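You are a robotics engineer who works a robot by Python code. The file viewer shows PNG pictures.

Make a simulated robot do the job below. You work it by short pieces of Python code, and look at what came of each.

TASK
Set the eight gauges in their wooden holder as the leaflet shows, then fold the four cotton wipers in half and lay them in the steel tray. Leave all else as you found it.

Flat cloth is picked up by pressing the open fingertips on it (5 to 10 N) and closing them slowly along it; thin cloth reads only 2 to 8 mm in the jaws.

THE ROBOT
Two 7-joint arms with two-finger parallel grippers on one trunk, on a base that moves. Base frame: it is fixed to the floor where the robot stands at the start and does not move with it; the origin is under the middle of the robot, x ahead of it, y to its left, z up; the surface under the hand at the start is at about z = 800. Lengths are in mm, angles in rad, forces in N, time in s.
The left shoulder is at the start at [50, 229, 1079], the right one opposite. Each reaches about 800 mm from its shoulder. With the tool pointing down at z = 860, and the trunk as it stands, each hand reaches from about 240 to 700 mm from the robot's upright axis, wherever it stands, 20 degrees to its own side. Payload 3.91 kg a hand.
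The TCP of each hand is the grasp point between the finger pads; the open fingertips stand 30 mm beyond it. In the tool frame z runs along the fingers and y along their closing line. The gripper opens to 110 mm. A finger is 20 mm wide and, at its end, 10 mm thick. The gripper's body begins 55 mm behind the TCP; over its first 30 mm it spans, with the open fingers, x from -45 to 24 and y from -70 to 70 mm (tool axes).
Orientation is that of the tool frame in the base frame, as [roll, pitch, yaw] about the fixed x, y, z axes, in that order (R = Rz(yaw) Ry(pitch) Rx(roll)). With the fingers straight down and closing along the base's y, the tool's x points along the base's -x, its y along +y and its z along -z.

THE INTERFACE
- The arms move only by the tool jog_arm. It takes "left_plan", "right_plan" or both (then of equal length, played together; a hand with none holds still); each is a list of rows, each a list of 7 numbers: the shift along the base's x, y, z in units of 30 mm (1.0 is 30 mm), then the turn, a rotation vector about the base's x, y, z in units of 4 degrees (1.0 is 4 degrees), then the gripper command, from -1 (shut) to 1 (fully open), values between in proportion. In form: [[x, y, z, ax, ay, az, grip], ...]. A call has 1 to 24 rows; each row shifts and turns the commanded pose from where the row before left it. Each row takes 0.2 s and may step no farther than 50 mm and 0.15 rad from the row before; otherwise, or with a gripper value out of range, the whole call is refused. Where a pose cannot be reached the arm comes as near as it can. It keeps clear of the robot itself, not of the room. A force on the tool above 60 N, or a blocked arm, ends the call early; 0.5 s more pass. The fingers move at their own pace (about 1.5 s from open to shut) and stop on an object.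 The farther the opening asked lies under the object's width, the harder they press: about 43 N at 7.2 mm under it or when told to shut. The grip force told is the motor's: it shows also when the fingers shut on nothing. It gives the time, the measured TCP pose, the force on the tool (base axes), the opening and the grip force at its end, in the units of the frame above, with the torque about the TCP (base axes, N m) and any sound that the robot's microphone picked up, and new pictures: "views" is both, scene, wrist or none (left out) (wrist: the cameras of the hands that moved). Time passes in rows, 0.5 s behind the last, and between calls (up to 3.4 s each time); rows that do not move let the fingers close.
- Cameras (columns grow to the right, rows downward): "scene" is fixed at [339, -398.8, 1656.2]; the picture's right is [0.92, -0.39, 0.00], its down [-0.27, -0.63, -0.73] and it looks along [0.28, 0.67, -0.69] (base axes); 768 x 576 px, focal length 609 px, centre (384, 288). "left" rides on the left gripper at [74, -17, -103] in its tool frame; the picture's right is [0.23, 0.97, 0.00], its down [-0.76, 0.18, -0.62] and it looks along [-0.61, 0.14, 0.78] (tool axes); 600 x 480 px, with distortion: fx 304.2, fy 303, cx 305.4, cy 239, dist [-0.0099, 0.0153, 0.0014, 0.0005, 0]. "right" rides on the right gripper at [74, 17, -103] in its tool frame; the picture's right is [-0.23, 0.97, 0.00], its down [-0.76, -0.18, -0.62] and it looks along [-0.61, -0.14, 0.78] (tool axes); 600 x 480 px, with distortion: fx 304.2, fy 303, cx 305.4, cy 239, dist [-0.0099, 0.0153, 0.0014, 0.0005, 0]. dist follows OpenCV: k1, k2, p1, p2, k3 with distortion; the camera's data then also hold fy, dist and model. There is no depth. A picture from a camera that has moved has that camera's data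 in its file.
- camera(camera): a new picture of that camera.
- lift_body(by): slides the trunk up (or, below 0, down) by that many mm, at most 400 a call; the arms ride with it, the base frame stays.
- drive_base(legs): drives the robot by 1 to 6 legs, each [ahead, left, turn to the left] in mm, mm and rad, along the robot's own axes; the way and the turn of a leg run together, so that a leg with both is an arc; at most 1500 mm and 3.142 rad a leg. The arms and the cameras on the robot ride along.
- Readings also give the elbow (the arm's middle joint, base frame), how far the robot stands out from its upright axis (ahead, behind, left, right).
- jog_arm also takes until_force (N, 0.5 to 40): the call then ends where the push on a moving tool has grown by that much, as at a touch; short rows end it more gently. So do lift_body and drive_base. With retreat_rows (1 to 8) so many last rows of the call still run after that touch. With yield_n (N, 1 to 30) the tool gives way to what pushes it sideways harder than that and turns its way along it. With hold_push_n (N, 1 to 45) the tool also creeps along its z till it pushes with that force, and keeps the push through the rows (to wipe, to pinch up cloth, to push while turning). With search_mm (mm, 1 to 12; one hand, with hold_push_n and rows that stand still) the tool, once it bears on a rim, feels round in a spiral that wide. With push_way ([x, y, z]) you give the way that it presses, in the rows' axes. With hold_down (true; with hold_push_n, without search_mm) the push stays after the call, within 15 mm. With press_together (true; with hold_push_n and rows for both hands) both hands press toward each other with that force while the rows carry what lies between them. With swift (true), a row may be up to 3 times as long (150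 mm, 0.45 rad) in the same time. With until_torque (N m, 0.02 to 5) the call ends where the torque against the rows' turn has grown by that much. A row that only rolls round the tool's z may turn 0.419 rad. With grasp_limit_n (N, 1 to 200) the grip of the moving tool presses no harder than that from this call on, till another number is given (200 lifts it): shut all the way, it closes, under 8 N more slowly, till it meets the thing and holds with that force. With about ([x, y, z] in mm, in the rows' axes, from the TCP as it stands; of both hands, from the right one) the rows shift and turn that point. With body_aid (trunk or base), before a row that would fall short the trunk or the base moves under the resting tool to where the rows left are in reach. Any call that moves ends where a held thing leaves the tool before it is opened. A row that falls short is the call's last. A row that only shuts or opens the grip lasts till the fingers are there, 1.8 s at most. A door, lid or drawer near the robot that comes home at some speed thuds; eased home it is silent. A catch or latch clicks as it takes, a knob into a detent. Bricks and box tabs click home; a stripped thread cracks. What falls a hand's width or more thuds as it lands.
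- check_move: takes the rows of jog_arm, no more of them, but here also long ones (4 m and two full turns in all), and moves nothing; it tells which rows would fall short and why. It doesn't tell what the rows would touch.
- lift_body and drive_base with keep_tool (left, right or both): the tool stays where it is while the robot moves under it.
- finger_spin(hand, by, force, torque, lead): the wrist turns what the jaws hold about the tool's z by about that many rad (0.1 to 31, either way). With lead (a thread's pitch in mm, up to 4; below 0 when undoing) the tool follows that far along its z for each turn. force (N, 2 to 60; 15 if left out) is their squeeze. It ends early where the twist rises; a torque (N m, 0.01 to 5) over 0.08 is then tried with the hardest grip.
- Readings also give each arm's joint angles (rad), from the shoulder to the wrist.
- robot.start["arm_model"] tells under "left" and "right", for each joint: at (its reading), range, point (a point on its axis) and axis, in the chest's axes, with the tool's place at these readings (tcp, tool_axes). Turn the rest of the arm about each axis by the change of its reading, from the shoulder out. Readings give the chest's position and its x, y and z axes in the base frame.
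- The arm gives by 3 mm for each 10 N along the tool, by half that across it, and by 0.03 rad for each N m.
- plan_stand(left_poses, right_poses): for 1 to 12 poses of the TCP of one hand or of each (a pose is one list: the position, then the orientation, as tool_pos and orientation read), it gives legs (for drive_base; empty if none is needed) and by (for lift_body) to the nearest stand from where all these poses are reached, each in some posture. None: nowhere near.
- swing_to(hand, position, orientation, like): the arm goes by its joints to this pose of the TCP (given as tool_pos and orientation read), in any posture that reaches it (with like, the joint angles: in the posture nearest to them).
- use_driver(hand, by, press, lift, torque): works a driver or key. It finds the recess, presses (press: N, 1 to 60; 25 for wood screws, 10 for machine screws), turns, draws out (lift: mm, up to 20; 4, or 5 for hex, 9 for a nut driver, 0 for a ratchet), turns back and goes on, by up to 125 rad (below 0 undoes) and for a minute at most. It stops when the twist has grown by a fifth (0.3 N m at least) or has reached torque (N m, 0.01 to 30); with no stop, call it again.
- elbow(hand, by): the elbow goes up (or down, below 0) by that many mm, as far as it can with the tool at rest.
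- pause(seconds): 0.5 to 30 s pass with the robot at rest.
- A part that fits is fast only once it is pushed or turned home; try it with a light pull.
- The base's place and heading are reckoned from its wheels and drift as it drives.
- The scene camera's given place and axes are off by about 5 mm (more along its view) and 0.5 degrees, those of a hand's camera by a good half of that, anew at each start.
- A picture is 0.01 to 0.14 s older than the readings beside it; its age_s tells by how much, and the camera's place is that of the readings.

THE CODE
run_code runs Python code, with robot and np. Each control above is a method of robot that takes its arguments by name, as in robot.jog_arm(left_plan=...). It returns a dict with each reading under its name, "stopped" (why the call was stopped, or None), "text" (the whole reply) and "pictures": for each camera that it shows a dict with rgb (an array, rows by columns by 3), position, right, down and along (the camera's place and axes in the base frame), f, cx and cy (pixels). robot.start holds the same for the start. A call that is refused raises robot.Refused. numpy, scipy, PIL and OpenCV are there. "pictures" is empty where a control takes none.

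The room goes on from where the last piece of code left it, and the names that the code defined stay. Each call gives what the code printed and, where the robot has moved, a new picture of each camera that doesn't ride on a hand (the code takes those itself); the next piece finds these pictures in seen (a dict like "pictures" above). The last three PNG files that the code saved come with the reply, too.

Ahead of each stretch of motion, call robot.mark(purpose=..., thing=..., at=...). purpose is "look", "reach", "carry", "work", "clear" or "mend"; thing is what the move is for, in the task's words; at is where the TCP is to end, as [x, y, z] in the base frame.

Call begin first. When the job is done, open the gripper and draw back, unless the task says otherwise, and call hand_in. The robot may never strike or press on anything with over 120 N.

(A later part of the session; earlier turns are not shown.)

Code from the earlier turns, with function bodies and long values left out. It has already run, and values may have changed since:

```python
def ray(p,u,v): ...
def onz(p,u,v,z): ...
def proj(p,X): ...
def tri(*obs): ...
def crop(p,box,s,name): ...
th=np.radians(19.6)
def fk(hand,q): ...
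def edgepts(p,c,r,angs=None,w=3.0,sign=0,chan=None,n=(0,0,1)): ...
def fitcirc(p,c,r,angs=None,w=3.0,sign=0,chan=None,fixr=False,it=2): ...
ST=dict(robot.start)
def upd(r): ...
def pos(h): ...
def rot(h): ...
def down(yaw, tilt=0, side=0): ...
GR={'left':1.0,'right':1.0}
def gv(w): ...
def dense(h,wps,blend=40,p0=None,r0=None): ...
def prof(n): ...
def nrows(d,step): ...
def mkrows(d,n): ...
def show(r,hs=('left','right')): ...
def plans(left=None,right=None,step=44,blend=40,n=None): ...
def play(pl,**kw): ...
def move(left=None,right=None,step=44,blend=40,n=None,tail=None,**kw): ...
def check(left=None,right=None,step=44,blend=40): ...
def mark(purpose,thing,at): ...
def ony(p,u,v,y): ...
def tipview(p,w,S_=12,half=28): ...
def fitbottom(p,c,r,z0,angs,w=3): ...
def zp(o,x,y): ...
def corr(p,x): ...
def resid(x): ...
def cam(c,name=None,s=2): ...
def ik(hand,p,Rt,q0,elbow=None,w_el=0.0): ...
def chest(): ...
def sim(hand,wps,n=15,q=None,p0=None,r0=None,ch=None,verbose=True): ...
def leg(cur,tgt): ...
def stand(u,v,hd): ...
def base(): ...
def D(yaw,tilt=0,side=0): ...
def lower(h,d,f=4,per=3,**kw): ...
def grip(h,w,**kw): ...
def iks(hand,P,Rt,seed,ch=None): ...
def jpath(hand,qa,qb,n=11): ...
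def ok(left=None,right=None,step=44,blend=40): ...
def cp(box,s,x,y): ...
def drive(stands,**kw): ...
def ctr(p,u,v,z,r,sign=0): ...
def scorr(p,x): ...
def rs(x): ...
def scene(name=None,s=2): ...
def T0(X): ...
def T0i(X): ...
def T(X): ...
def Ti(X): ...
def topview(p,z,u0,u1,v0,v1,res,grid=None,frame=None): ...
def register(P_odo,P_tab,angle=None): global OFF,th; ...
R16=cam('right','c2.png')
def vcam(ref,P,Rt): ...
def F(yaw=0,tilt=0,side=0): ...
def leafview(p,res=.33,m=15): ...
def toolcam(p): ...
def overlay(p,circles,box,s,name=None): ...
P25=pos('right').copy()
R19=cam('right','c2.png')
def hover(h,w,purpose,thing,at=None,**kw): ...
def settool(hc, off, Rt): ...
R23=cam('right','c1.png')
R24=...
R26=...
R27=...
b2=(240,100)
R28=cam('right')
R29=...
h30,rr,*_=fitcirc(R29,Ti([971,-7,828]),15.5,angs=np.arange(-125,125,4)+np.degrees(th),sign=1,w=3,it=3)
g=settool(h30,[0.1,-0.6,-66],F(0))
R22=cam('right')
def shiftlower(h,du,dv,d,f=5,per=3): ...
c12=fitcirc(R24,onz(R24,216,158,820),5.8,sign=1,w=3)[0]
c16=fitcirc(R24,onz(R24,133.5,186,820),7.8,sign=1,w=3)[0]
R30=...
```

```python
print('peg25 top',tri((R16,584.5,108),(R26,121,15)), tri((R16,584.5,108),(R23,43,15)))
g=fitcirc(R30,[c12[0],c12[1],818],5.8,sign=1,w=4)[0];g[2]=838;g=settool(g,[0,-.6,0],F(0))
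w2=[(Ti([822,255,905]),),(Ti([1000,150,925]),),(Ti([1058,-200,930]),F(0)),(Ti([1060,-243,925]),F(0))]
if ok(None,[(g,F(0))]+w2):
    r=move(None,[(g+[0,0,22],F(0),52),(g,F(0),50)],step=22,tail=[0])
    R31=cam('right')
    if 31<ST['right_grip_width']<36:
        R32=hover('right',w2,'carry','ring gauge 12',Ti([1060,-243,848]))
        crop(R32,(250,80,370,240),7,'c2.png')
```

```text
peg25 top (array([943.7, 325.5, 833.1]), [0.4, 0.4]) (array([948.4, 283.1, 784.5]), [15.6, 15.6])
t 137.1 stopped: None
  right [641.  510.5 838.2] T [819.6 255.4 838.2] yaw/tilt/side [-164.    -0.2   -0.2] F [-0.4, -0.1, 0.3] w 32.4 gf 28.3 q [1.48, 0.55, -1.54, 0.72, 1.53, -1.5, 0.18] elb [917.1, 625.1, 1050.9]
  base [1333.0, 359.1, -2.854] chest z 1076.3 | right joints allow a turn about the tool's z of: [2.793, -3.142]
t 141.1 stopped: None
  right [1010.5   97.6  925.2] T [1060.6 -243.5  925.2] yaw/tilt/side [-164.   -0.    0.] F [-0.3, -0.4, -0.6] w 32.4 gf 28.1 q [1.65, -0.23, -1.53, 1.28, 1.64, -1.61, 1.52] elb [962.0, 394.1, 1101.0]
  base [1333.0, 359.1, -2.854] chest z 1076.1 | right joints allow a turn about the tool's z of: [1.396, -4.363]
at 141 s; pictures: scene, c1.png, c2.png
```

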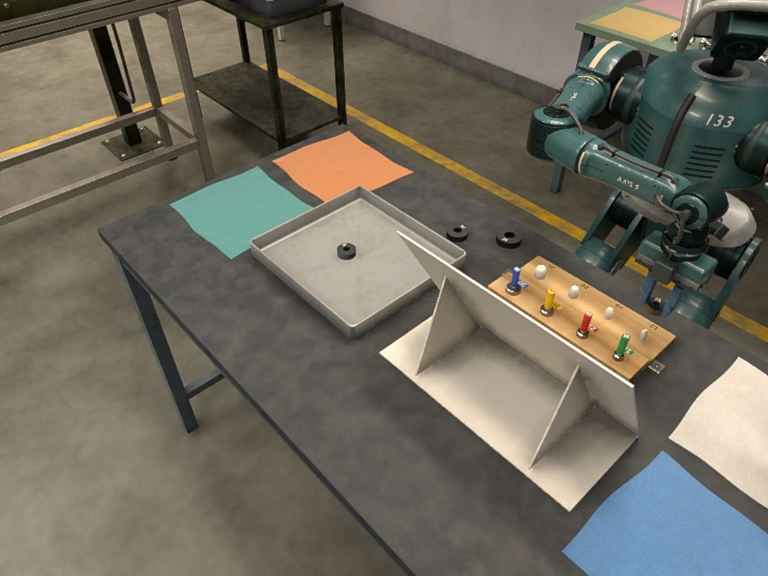

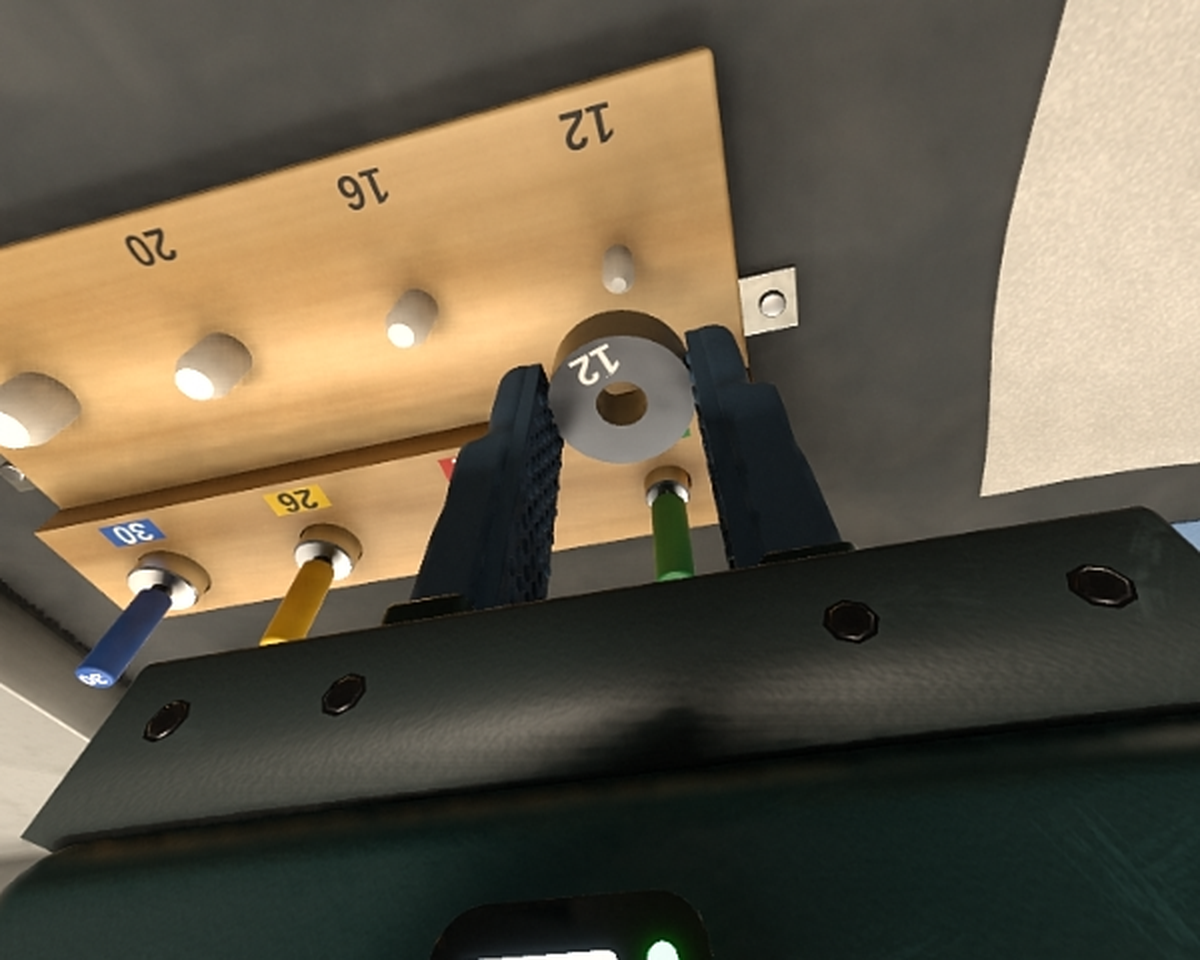

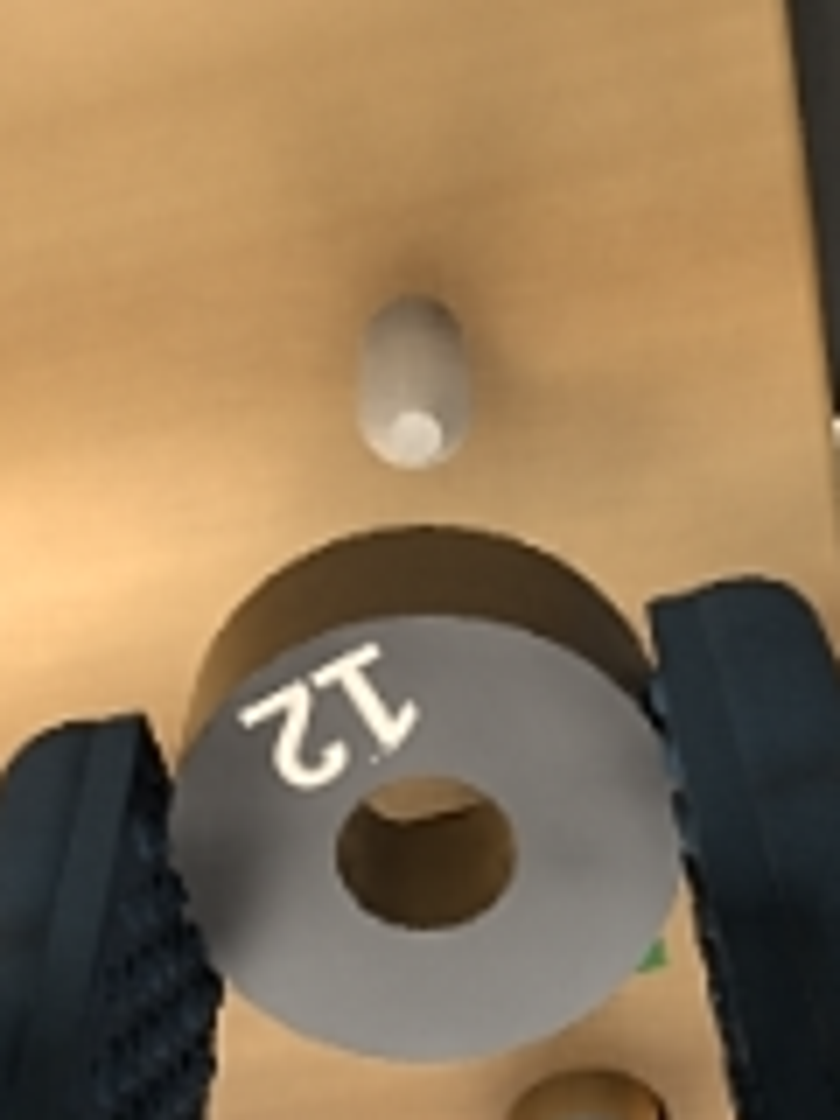

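```python
b3=(250,80)
for z in (832,836,840): print(z,'top',T(onz(R32,*cp(b3,7,416,436),z)),'p16',T(onz(R32,200,167.5,z)),'p20',T(onz(R32,97,192,z)))
for z in (810,813,816): print(z,'foot near edge',T(onz(R32,*cp(b3,7,414,294),z)),'width',np.linalg.norm(onz(R32,*cp(b3,7,358,390),z+12)-onz(R32,*cp(b3,7,470,390),z+12)))
t=toolcam(R32)
for z in (-18,-20,-22): print(fitcirc(t,[0,-.6,z],5.8,sign=1,w=4),fitcirc(t,[0,-.6,z],16.8,angs=np.r_[np.arange(-60,60,4),np.arange(130,230,4)],sign=0,w=3))
```

```text
832 top [1061.2 -242.9  832. ] p16 [1061.  -167.5  832. ] p20 [1060.7  -87.7  832. ]
836 top [1062.7 -243.2  836. ] p16 [1062.5 -169.4  836. ] p20 [1062.2  -91.2  836. ]
840 top [1064.2 -243.5  840. ] p16 [1064.  -171.3  840. ] p20 [1063.7  -94.8  840. ]
810 foot near edge [1067.  -244.3  810. ] width 10.600278124615869
813 foot near edge [1067.9 -244.4  813. ] width 10.441581752710567
816 foot near edge [1068.8 -244.6  816. ] width 10.282885380805249
(array([ -1.8,  -0.3, -18. ]), 5.57, 0.06, 72) (array([ -1.1,   0.4, -18. ]), 16.65, 0.28, 55)
(array([ -0.7,  -0.5, -20. ]), 5.77, 0.04, 72) (array([ -0.7,  -0.4, -20. ]), 16.69, 0.07, 55)
(array([  0.4,  -0.8, -22. ]), 5.87, 0.04, 72) (array([  0.5,  -0.6, -22. ]), 16.98, 0.06, 55)
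at 141 s; pictures: none, as the robot has not moved
```

```python
g=settool(Ti([1062.5,-243.5,835.5]),[-0.5,-0.5,-37],F(0))
r=move(None,[(g+[0,0,20],F(0)),(g,F(0))],step=24)
e=T(g)-T(pos('right'));print(e)
r=shiftlower('right',e[0],e[1],33,per=4)
R33=cam('right','c1.png')
```

```text
t 142.3 stopped: None
  right [1010.7   97.6  872.2] T [1060.8 -243.5  872.2] yaw/tilt/side [-164.    -0.     0.1] F [-0.2, 0.0, -0.7] w 32.4 gf 28.5 q [1.58, -0.23, -1.62, 1.29, 1.59, -1.52, 1.52] elb [961.1, 394.0, 1075.1]
  base [1333.0, 359.1, -2.854] chest z 1073.2 | right joints allow a turn about the tool's z of: [1.396, -4.538]
[ 1.2 -0.5  0.3]
t 144.7 stopped: stopped in row 9 (right hand): the force on the tool changed by as much as was asked; the commanded pose now lies on the row's line, as far along as the tool got
  right [1012.5   97.1  847. ] T [1062.4 -244.5  847. ] yaw/tilt/side [-164.    -0.     0.1] F [-0.4, 0.1, 0.6] w 32.4 gf 27.8 q [1.53, -0.24, -1.65, 1.28, 1.56, -1.49, 1.52] elb [961.9, 393.0, 1060.8]
  base [1333.0, 359.1, -2.854] chest z 1073.2 | right joints allow a turn about the tool's z of: [1.396, -4.538] / stopped in row 9 (right hand): the force on the tool changed by as much as was asked; the commanded pose now lies on the row's line, as far along as the tool got
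at 145 s; pictures: scene, c1.png
```

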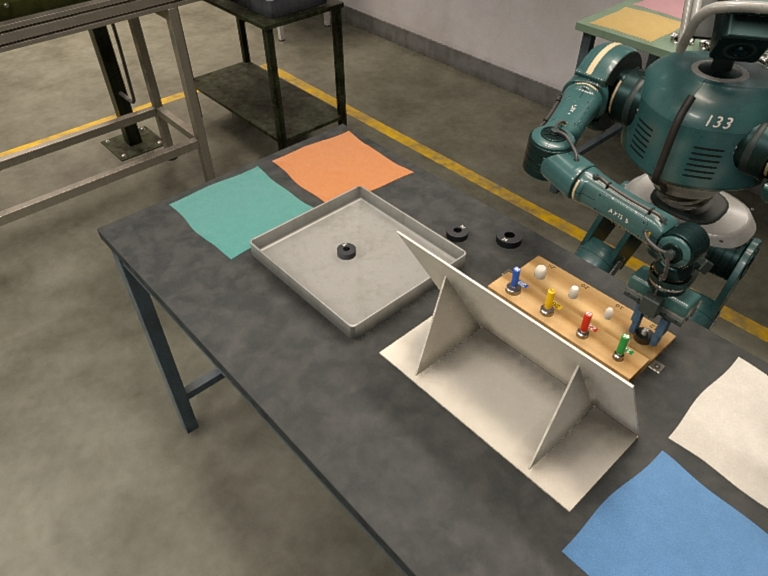

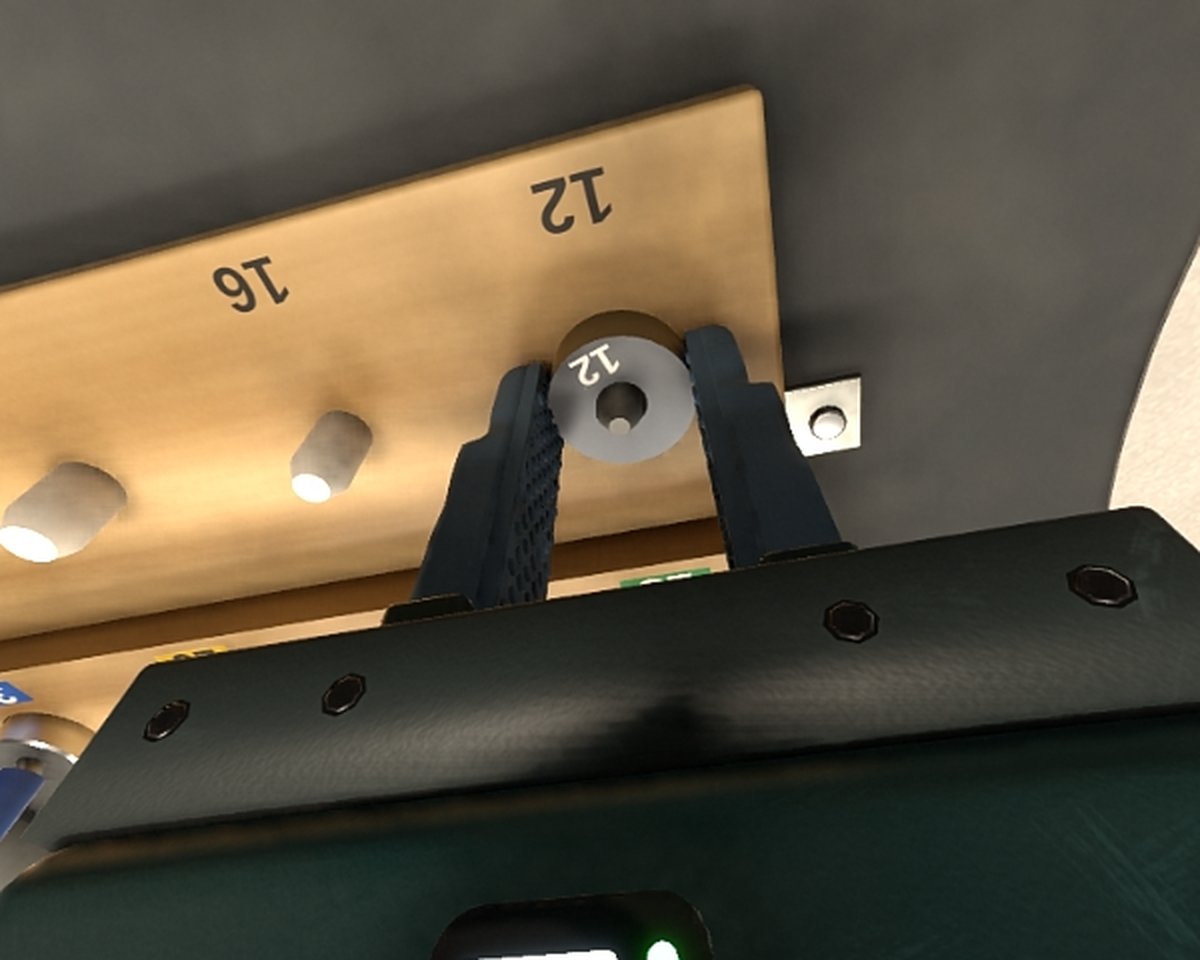

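```python
c16=fitcirc(R30,onz(R30,200,196,818.5),7.8,sign=1,w=3)[0];print(T(c16))
mark('clear','ring gauge 12',Ti([1062,-244,900]))
r=grip('right',50)
p=T(pos('right'));Rt=F(0,8)
g16=settool([c16[0],c16[1],811.5],[0,-.6,-26],Rt);print(T(g16))
R34=hover('right',[(Ti([p[0],p[1],905]),None,50),(Ti([1050,100,915]),F(0,3),58),(g16+[0,0,70]+(Ti([40,-25,0])-Ti([0,0,0])),Rt,62),(g16+[0,0,42],Rt,62)],'reach','ring gauge 16',g16)
for z in (816,819): print(fitcirc(R34,[c16[0],c16[1],z],7.8,sign=1,w=4),fitcirc(R34,[c16[0],c16[1],z],21,sign=0,w=4))
```

```text
[814.1 326.4 818.5]
t 145.2 stopped: None
  right [1012.5   97.1  847. ] T [1062.4 -244.5  847. ] yaw/tilt/side [-164.    -0.     0.1] F [-0.1, -0.1, 0.2] w 50.5 gf 0.1 q [1.53, -0.24, -1.65, 1.28, 1.56, -1.49, 1.52] elb [961.9, 393.0, 1060.8]
  base [1333.0, 359.1, -2.854] chest z 1073.2 | right joints allow a turn about the tool's z of: [1.396, -4.538]
[817.7 325.8 837.2]
t 149.4 stopped: None
  right [619.8 577.7 879.4] T [817.7 325.9 879.4] yaw/tilt/side [-163.7    8.2   -0.2] F [-0.1, 0.1, -0.1] w 62.4 gf 0.1 q [1.55, 0.72, -1.55, 0.82, 1.54, -1.42, 0.1] elb [931.8, 678.1, 1069.0]
  base [1333.0, 359.1, -2.854] chest z 1072.3 | right joints allow a turn about the tool's z of: [2.793, -2.967]
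(array([614. , 578.1, 816. ]), 7.93, 0.05, 72) (array([613.9, 578. , 816. ]), 21.21, 0.08, 72)
(array([615.8, 578.3, 819. ]), 7.77, 0.05, 72) (array([615.8, 578.2, 819. ]), 20.77, 0.08, 72)
at 149 s; pictures: scene, c1.png
```

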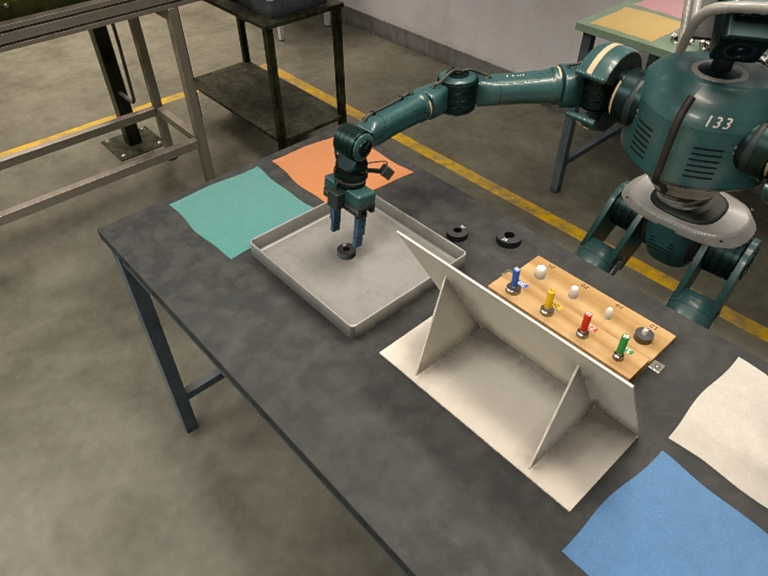

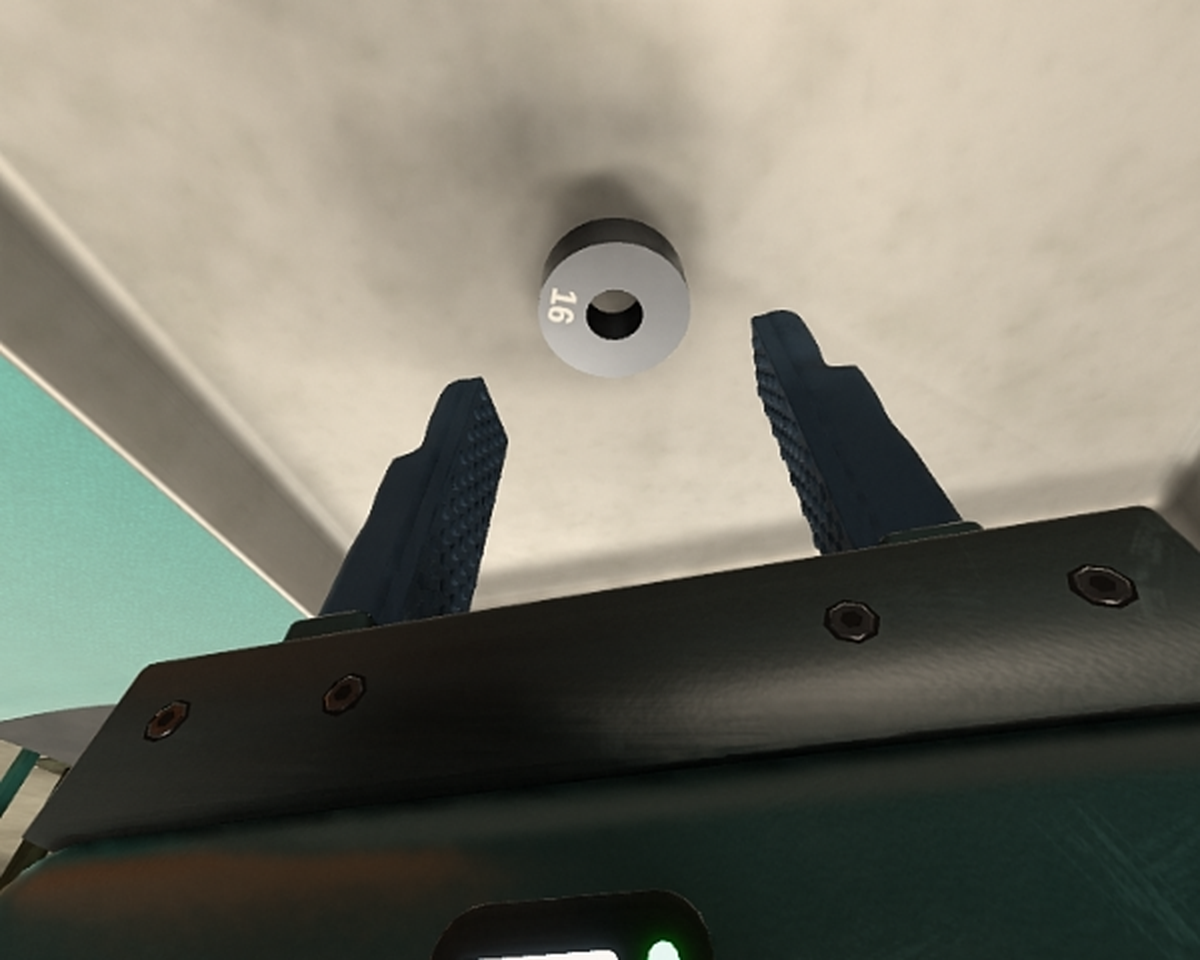

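```python
g=settool([615.2,578.2,811.3],[0,-.6,-26],Rt)
hv=settool(Ti([1062.5,-169,897]),[0,-.6,-26],Rt)
w2=[(g+[0,0,68],),(Ti([1010,170,922]),),(hv+(Ti([0,45,5])-Ti([0,0,0])),Rt),(hv,Rt)]
if ok(None,[(g,Rt)]+w2):
    r=move(None,[(g+[0,0,20],Rt,60),(g,Rt,58)],step=22,tail=[0])
    R35=cam('right')
    if 40<ST['right_grip_width']<44:
        R36=hover('right',w2,'carry','ring gauge 16',Ti([1066,-169,847]))
        crop(R36,(250,70,370,240),7,'c2.png')
        zt=pos('right')[2]-(g[2]-818)
        print(zt,fitcirc(R36,[*Ti([1062.5,-169])[:2],zt],7.8,sign=1,w=4),fitcirc(R35,[615.2,578.2,818],7.8,sign=1,w=4),R35['tcp'])
```

```text
t 151.1 stopped: None
  right [618.7 577.9 836.6] T [816.7 326.4 836.6] yaw/tilt/side [-163.7    8.     0.2] F [-0.4, -0.1, -0.1] w 41.3 gf 28.3 q [1.47, 0.7, -1.56, 0.77, 1.55, -1.34, 0.07] elb [931.0, 671.9, 1053.1]
  base [1333.0, 359.1, -2.854] chest z 1079.3 | right joints allow a turn about the tool's z of: [2.793, -2.967]
t 154.9 stopped: None
  right [995.5 170.1 922.9] T [1066.2 -169.6  922.9] yaw/tilt/side [-164.2    8.     0. ] F [0.3, -0.1, -1.3] w 41.3 gf 28.4 q [1.65, 0.02, -1.55, 1.68, 1.52, -1.6, 1.67] elb [927.8, 463.0, 1105.0]
  base [1333.0, 359.1, -2.854] chest z 1079.2 | right joints allow a turn about the tool's z of: [1.396, -4.538]
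903.8530302127192 (array([992.2, 170.1, 903.9]), 7.86, 0.06, 72) (array([616.1, 578.2, 818. ]), 7.76, 0.04, 72) [618.7 577.9 836.6]
at 155 s; pictures: scene, c1.png, c2.png
```

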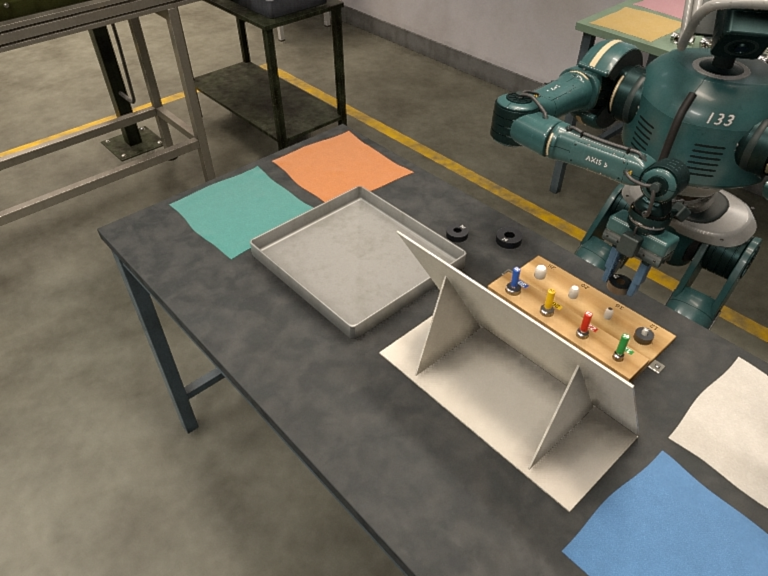

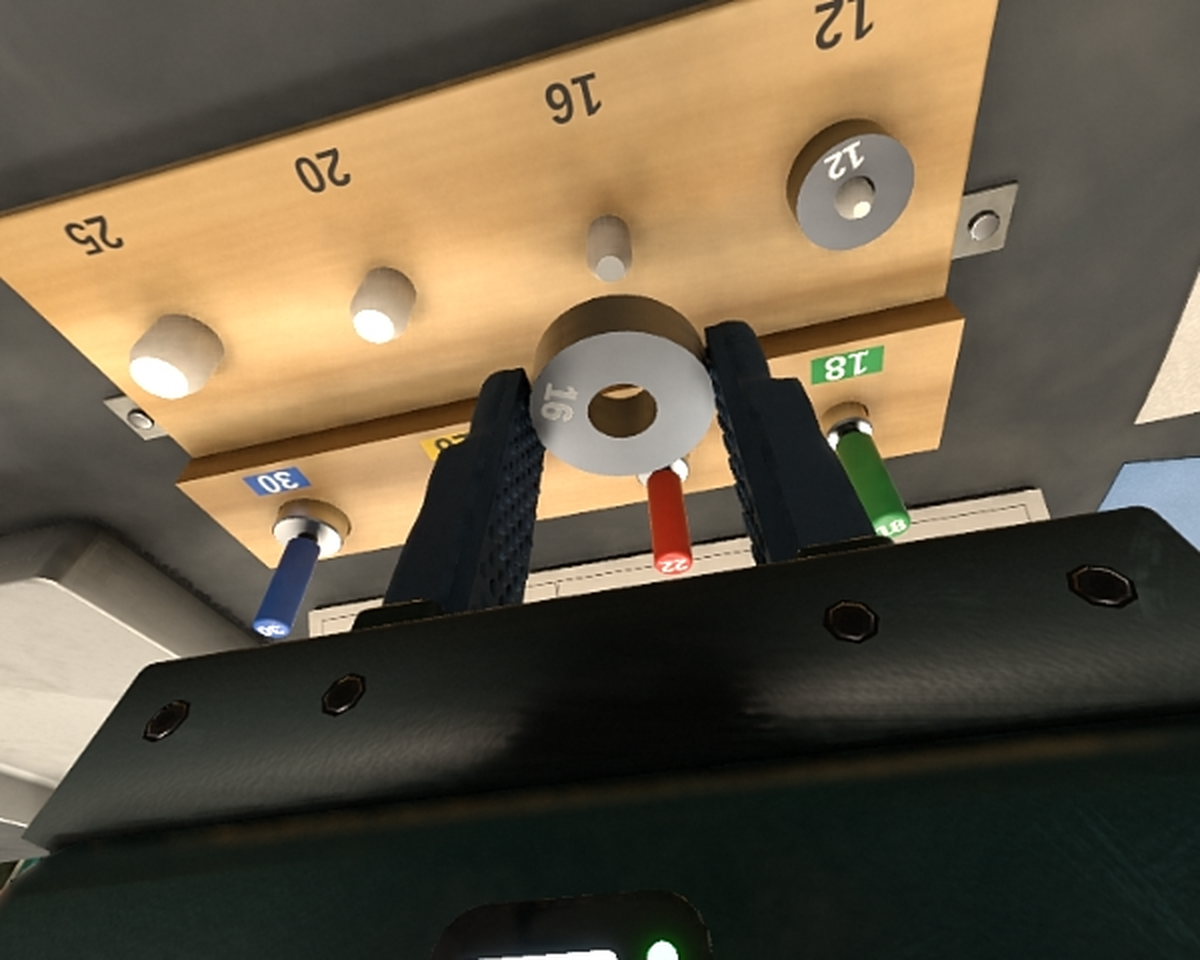

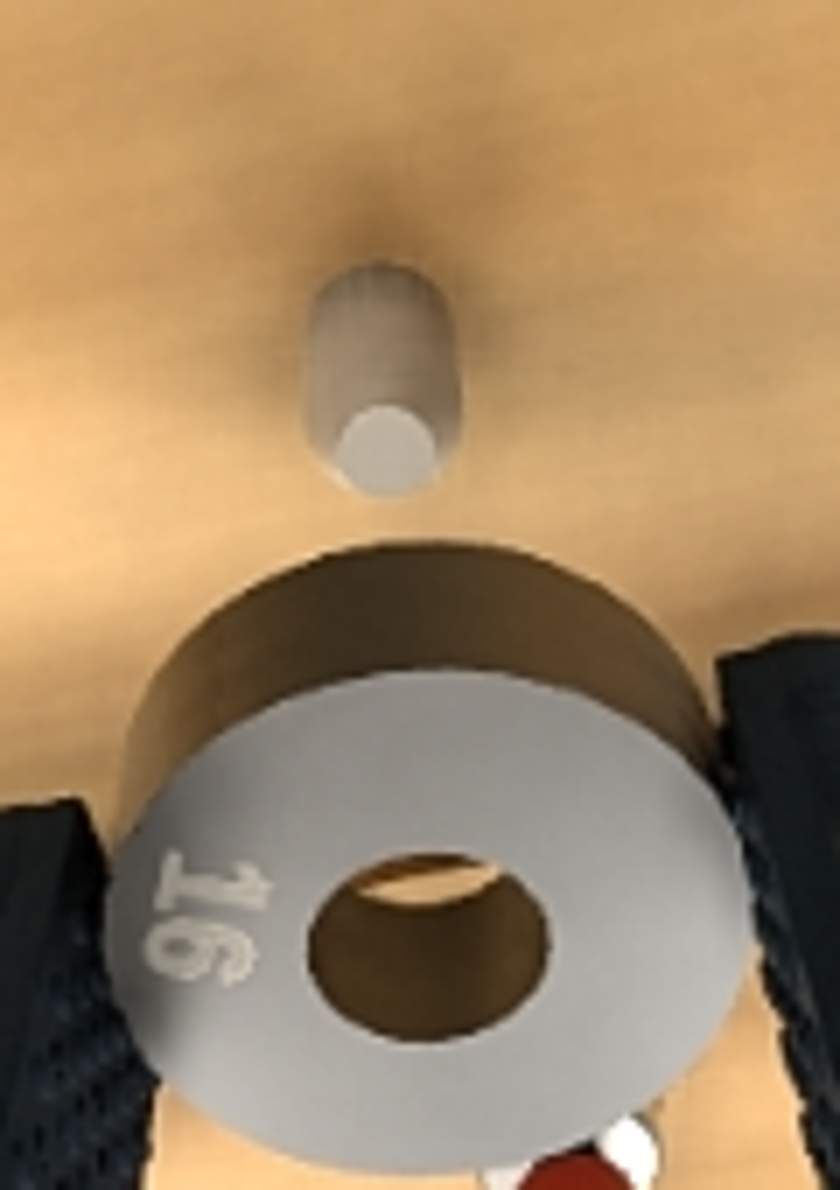

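```python
b4=(250,70)
pk=onz(R36,*cp(b4,7,386,451),836);print('peg',T(pk),'p20',T(onz(R36,187,163,836)),'p25',T(onz(R36,79,188,836)))
rc=fitcirc(R36,[*Ti([1062.5,-169])[:2],904.5],7.8,sign=1,w=4)[0];print('ring',T(rc))
g=pos('right')+(pk+[0,0,17]-rc)
r=move(None,[(g+[0,0,20],Rt),(g,Rt)],step=24)
e=T(g)-T(pos('right'));print(e)
r=shiftlower('right',e[0]*.5,e[1]*.5,33,per=4)
R37=cam('right','c2.png')
if pos('right')[2]<848.5:
    mark('clear','ring gauge 16',Ti([1066,-169,895]))
    r=grip('right',58)
    c20=fitcirc(R19,onz(R19,430,209,818),9.8,sign=1,w=3)[0];t=T(c20);print(t)
    p=T(pos('right'))
    R38=hover('right',[(Ti([p[0],p[1],900]),None,58),(Ti([t[0]+4,t[1]-40,898]),F(0),70),(Ti([t[0],t[1],880]),F(0),72)],'reach','ring gauge 20',Ti([t[0],t[1],835]))
    for z in (815,818): print(fitcirc(R38,[c20[0],c20[1],z],9.8,sign=1,w=4),fitcirc(R38,[c20[0],c20[1],z],25,sign=0,w=4))
```

```text
peg [1062.9 -168.   836. ] p20 [1062.4  -89.6  836. ] p25 [1063.1   -9.5  836. ]
ring [1063.6 -168.8  904.5]
t 156.1 stopped: None
  right [994.3 171.4 871.4] T [1065.4 -168.1  871.4] yaw/tilt/side [-164.1    8.3   -0.3] F [-0.1, 0.1, -1.2] w 41.3 gf 27.8 q [1.57, 0.02, -1.63, 1.69, 1.42, -1.53, 1.68] elb [927.0, 462.9, 1076.1]
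  base [1333.0, 359.1, -2.854] chest z 1079.2 | right joints allow a turn about the tool's z of: [1.396, -4.538]
[ 0.2 -0.7  0. ]
t 158.4 stopped: stopped in row 9 (right hand): the force on the tool changed by as much as was asked; the commanded pose now lies on the row's line, as far along as the tool got
  right [994.4 170.9 845.2] T [1065.4 -168.6  845.2] yaw/tilt/side [-164.1    8.3   -0.2] F [-0.4, 0.5, 0.0] w 41.3 gf 28.4 q [1.53, 0.01, -1.68, 1.68, 1.38, -1.49, 1.69] elb [928.1, 461.8, 1065.0]
  base [1333.0, 359.1, -2.854] chest z 1079.6 | right joints allow a turn about the tool's z of: [1.571, -4.712] / stopped in row 9 (right hand): the force on the tool changed by as much as was asked; the commanded pose now lies on the row's line, as far along as the tool got
t 159.0 stopped: None
  right [994.5 170.9 845.1] T [1065.5 -168.6  845.1] yaw/tilt/side [-164.1    8.3   -0.2] F [-0.3, 0.2, -0.2] w 58.3 gf 0.0 q [1.53, 0.01, -1.68, 1.68, 1.38, -1.49, 1.69] elb [928.1, 461.8, 1065.0]
  base [1333.0, 359.1, -2.854] chest z 1079.7 | right joints allow a turn about the tool's z of: [1.571, -4.712]
[1046.2  213.3  818. ]
t 161.9 stopped: None
  right [870.5 532.3 879.5] T [1046.1  213.   879.5] yaw/tilt/side [-163.6   -0.1   -0.2] F [0.2, 0.0, 0.1] w 71.3 gf 0.0 q [1.55, 1.19, -1.58, 2.05, 1.55, -1.55, 0.85] elb [1014.0, 796.0, 1077.1]
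  base [1333.0, 359.1, -2.854] chest z 1079.9 | right joints allow a turn about the tool's z of: [2.094, -3.84]
(array([869.3, 531. , 815. ]), 9.81, 0.05, 72) (array([869.2, 531. , 815. ]), 24.95, 0.05, 72)
(array([870.6, 531.2, 818. ]), 9.63, 0.05, 72) (array([870.6, 531.1, 818. ]), 24.49, 0.04, 72)
at 162 s; pictures: scene, c2.png, c1.png
```

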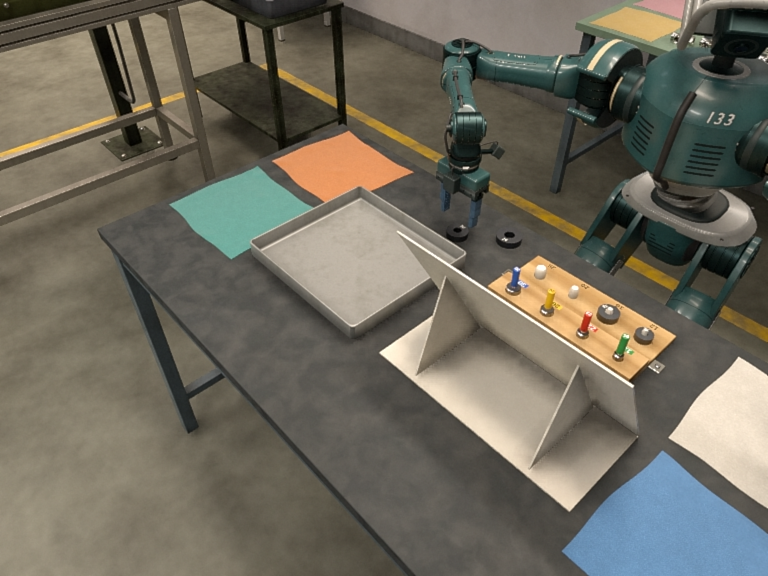

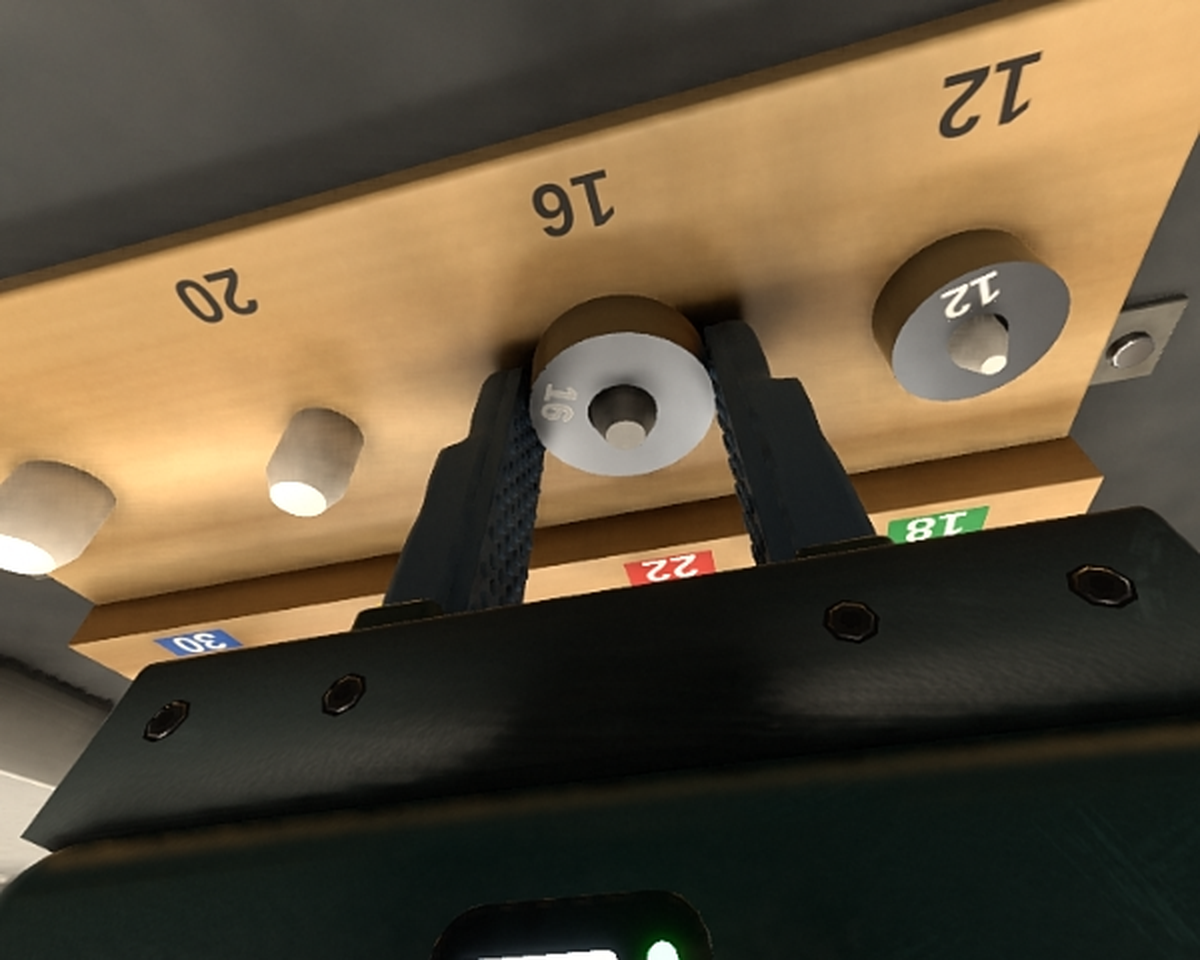

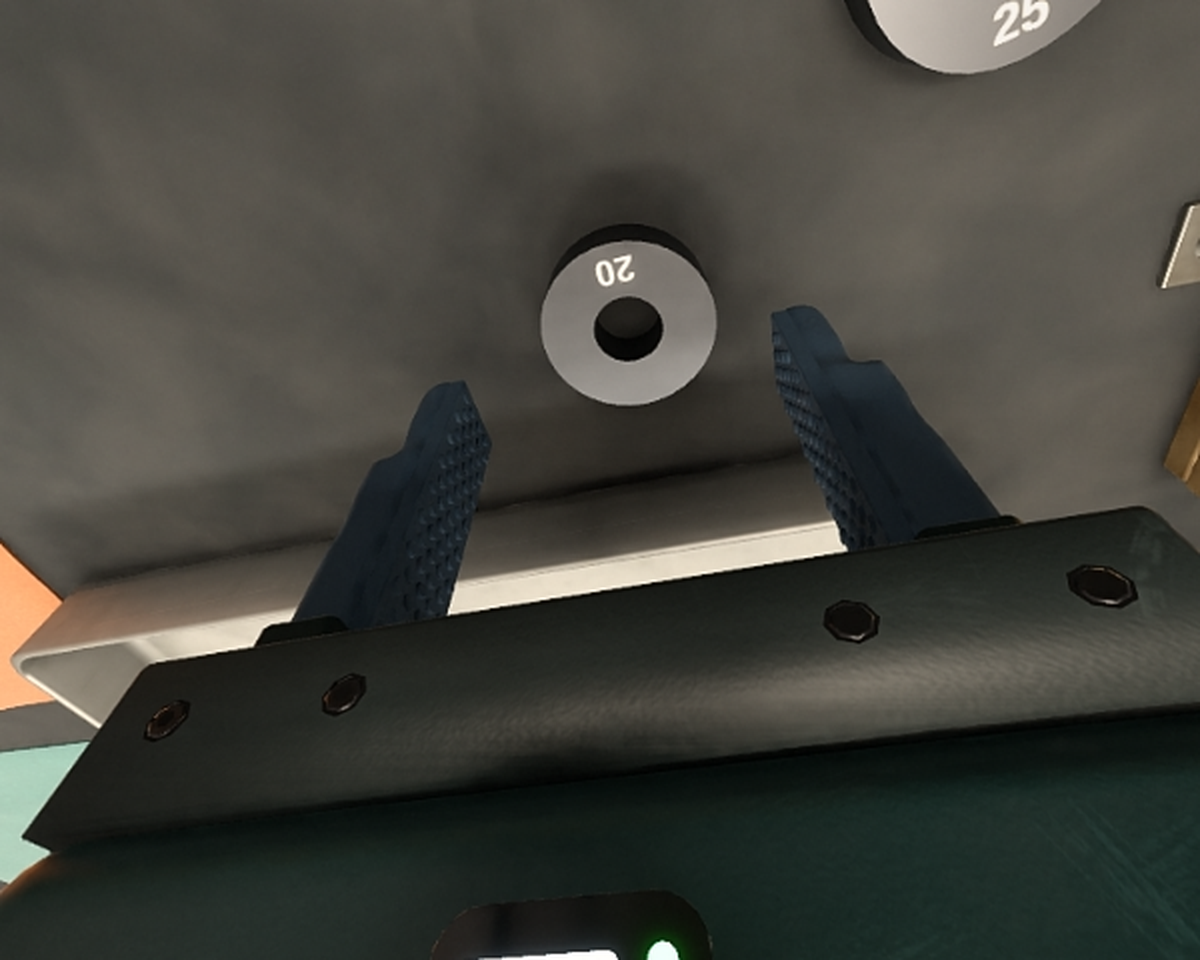

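```python
g=settool([869.7,531,835],[0,-.6,0],F(0))
r=move(None,[(g+[0,0,20],F(0),68),(g,F(0),66)],step=22,tail=[0])
R39=cam('right');t=toolcam(R39);rc=fitcirc(t,[0,-.6,-19],9.8,sign=1,w=4);print(rc)
if 47<ST['right_grip_width']<52:
    g=settool(Ti([1062.7,-88.6,836]),[rc[0][0],rc[0][1],-38],F(0))
    R40=hover('right',[(pos('right')+[0,0,62],),(g+[0,0,28],F(0)),(g,F(0))],'carry','ring gauge 20',g-[0,0,28],blend=25,step=40)
    print(T(g)-T(pos('right')))
    overlay(R40,[(Ti([1062.7,-88.6,836]),6.5)],(250,130,370,250),8,'c2.png')
```

```text
t 164.3 stopped: None
  right [870.4 530.5 835.1] T [1045.6  211.3  835.1] yaw/tilt/side [-163.9   -0.     0.4] F [-0.1, 0.0, 0.5] w 49.7 gf 25.9 q [1.46, 1.18, -1.62, 2.03, 1.47, -1.44, 0.86] elb [1011.9, 794.1, 1062.9]
  base [1333.0, 359.1, -2.854] chest z 1079.9 | right joints allow a turn about the tool's z of: [2.094, -3.84]
(array([  0.1,  -0.5, -19. ]), 9.68, 0.05, 72)
t 167.1 stopped: None
  right [969.7 246.  874.2] T [1062.4  -89.6  874.2] yaw/tilt/side [-164.    -0.    -0.3] F [-0.2, 0.0, -1.7] w 49.7 gf 25.8 q [1.55, 0.27, -1.6, 1.82, 1.54, -1.55, 1.56] elb [911.0, 540.0, 1073.0]
  base [1333.0, 359.1, -2.854] chest z 1079.4 | right joints allow a turn about the tool's z of: [1.396, -4.538]
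[ 0.4  0.4 -0.2]
at 167 s; pictures: scene, c1.png, c2.png
```

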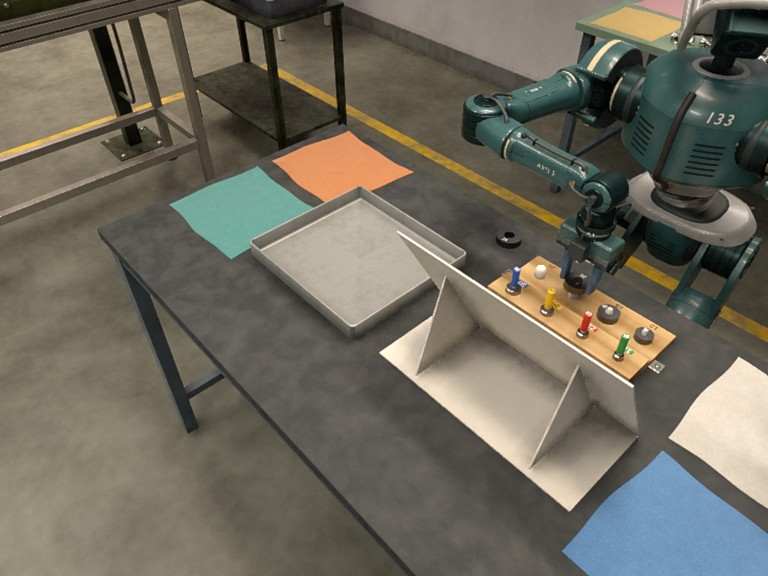

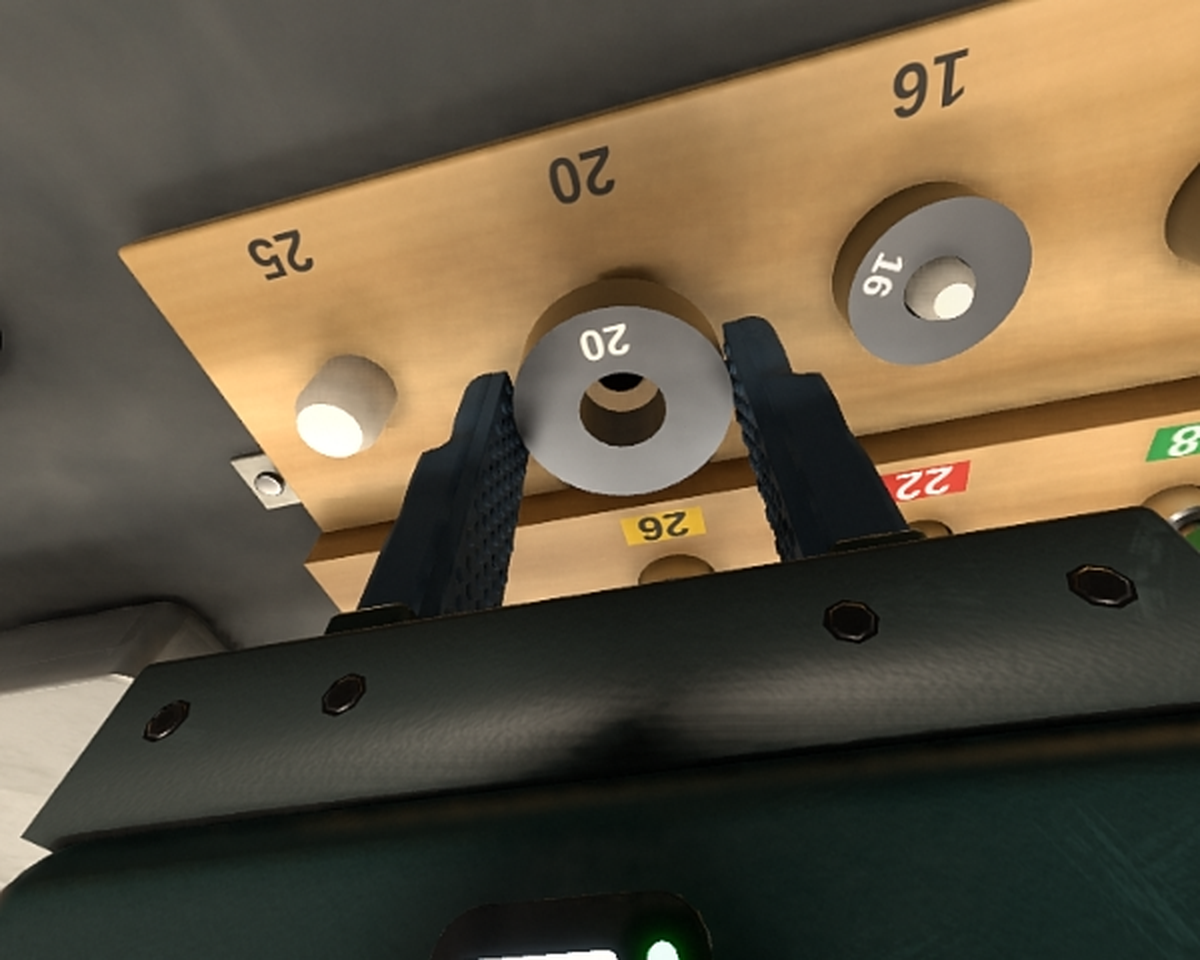

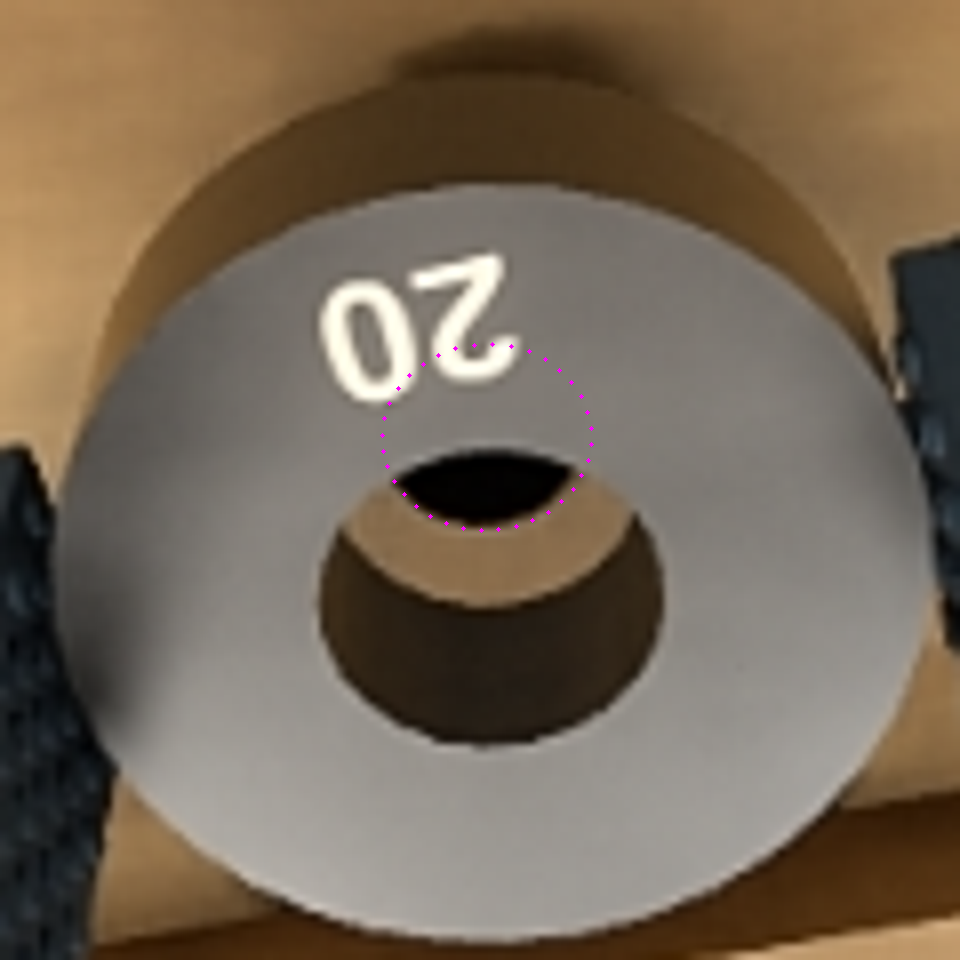

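```python
r=shiftlower('right',0.4,0.3,34,per=4)
R41=cam('right','c2.png')
c25=fitcirc(R19,[P25[0],P25[1],816],28.8,angs=np.arange(60,200,4)+np.degrees(th),sign=0,w=4,fixr=True);print(c25,P25)
print('peg25',T(onz(R40,164.5,215,836)))
if pos('right')[2]<849.5:
    mark('clear','ring gauge 20',Ti([1062,-89,895]))
    r=grip('right',66)
    g=np.array([P25[0],P25[1],835.5])
    R42=hover('right',[(pos('right')+[0,0,50],None,68),(g+[0,0,58],F(0),80),(g,F(0),78)],'reach','ring gauge 25',blend=25,step=38)
    print(fitcirc(R42,[P25[0],P25[1],816],12.3,sign=1,w=5),pos('right'))
```

```text
t 169.6 stopped: stopped in row 10 (right hand): the force on the tool changed by as much as was asked; the commanded pose now lies on the row's line, as far along as the tool got
  right [969.8 247.1 847.3] T [1062.8  -88.5  847.3] yaw/tilt/side [-164.    -0.    -0.4] F [0.3, -0.1, -2.0] w 49.7 gf 24.6 q [1.51, 0.27, -1.64, 1.81, 1.49, -1.51, 1.55] elb [911.8, 540.0, 1060.2]
  base [1333.0, 359.1, -2.854] chest z 1079.8 | right joints allow a turn about the tool's z of: [1.396, -4.538] / stopped in row 10 (right hand): the force on the tool changed by as much as was asked; the commanded pose now lies on the row's line, as far along as the tool got
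(array([962.4, 464. , 816. ]), 28.8, 0.08, 35) [962.3 462.  832.7]
peg25 [1062.7   -8.2  836. ]
t 170.2 stopped: None
  right [969.7 247.  847.3] T [1062.7  -88.6  847.3] yaw/tilt/side [-164.    -0.    -0.3] F [0.0, -0.2, 0.0] w 65.6 gf 0.0 q [1.51, 0.27, -1.64, 1.81, 1.49, -1.51, 1.55] elb [911.8, 540.0, 1060.2]
  base [1333.0, 359.1, -2.854] chest z 1079.9 | right joints allow a turn about the tool's z of: [1.396, -4.538]
t 172.8 stopped: None
  right [963. 462. 835.] T [1115.6  119.9  835. ] yaw/tilt/side [-164.     0.1    0.3] F [-0.2, -0.2, 0.1] w 77.5 gf 0.1 q [1.46, 1.03, -1.66, 2.31, 1.4, -1.47, 1.3] elb [981.9, 761.1, 1058.1]
  base [1333.0, 359.1, -2.854] chest z 1080.0 | right joints allow a turn about the tool's z of: [1.745, -4.189]
(array([964. , 463.1, 816. ]), 12.24, 0.05, 72) [963. 462. 835.]
at 173 s; pictures: scene, c2.png, c1.png
```

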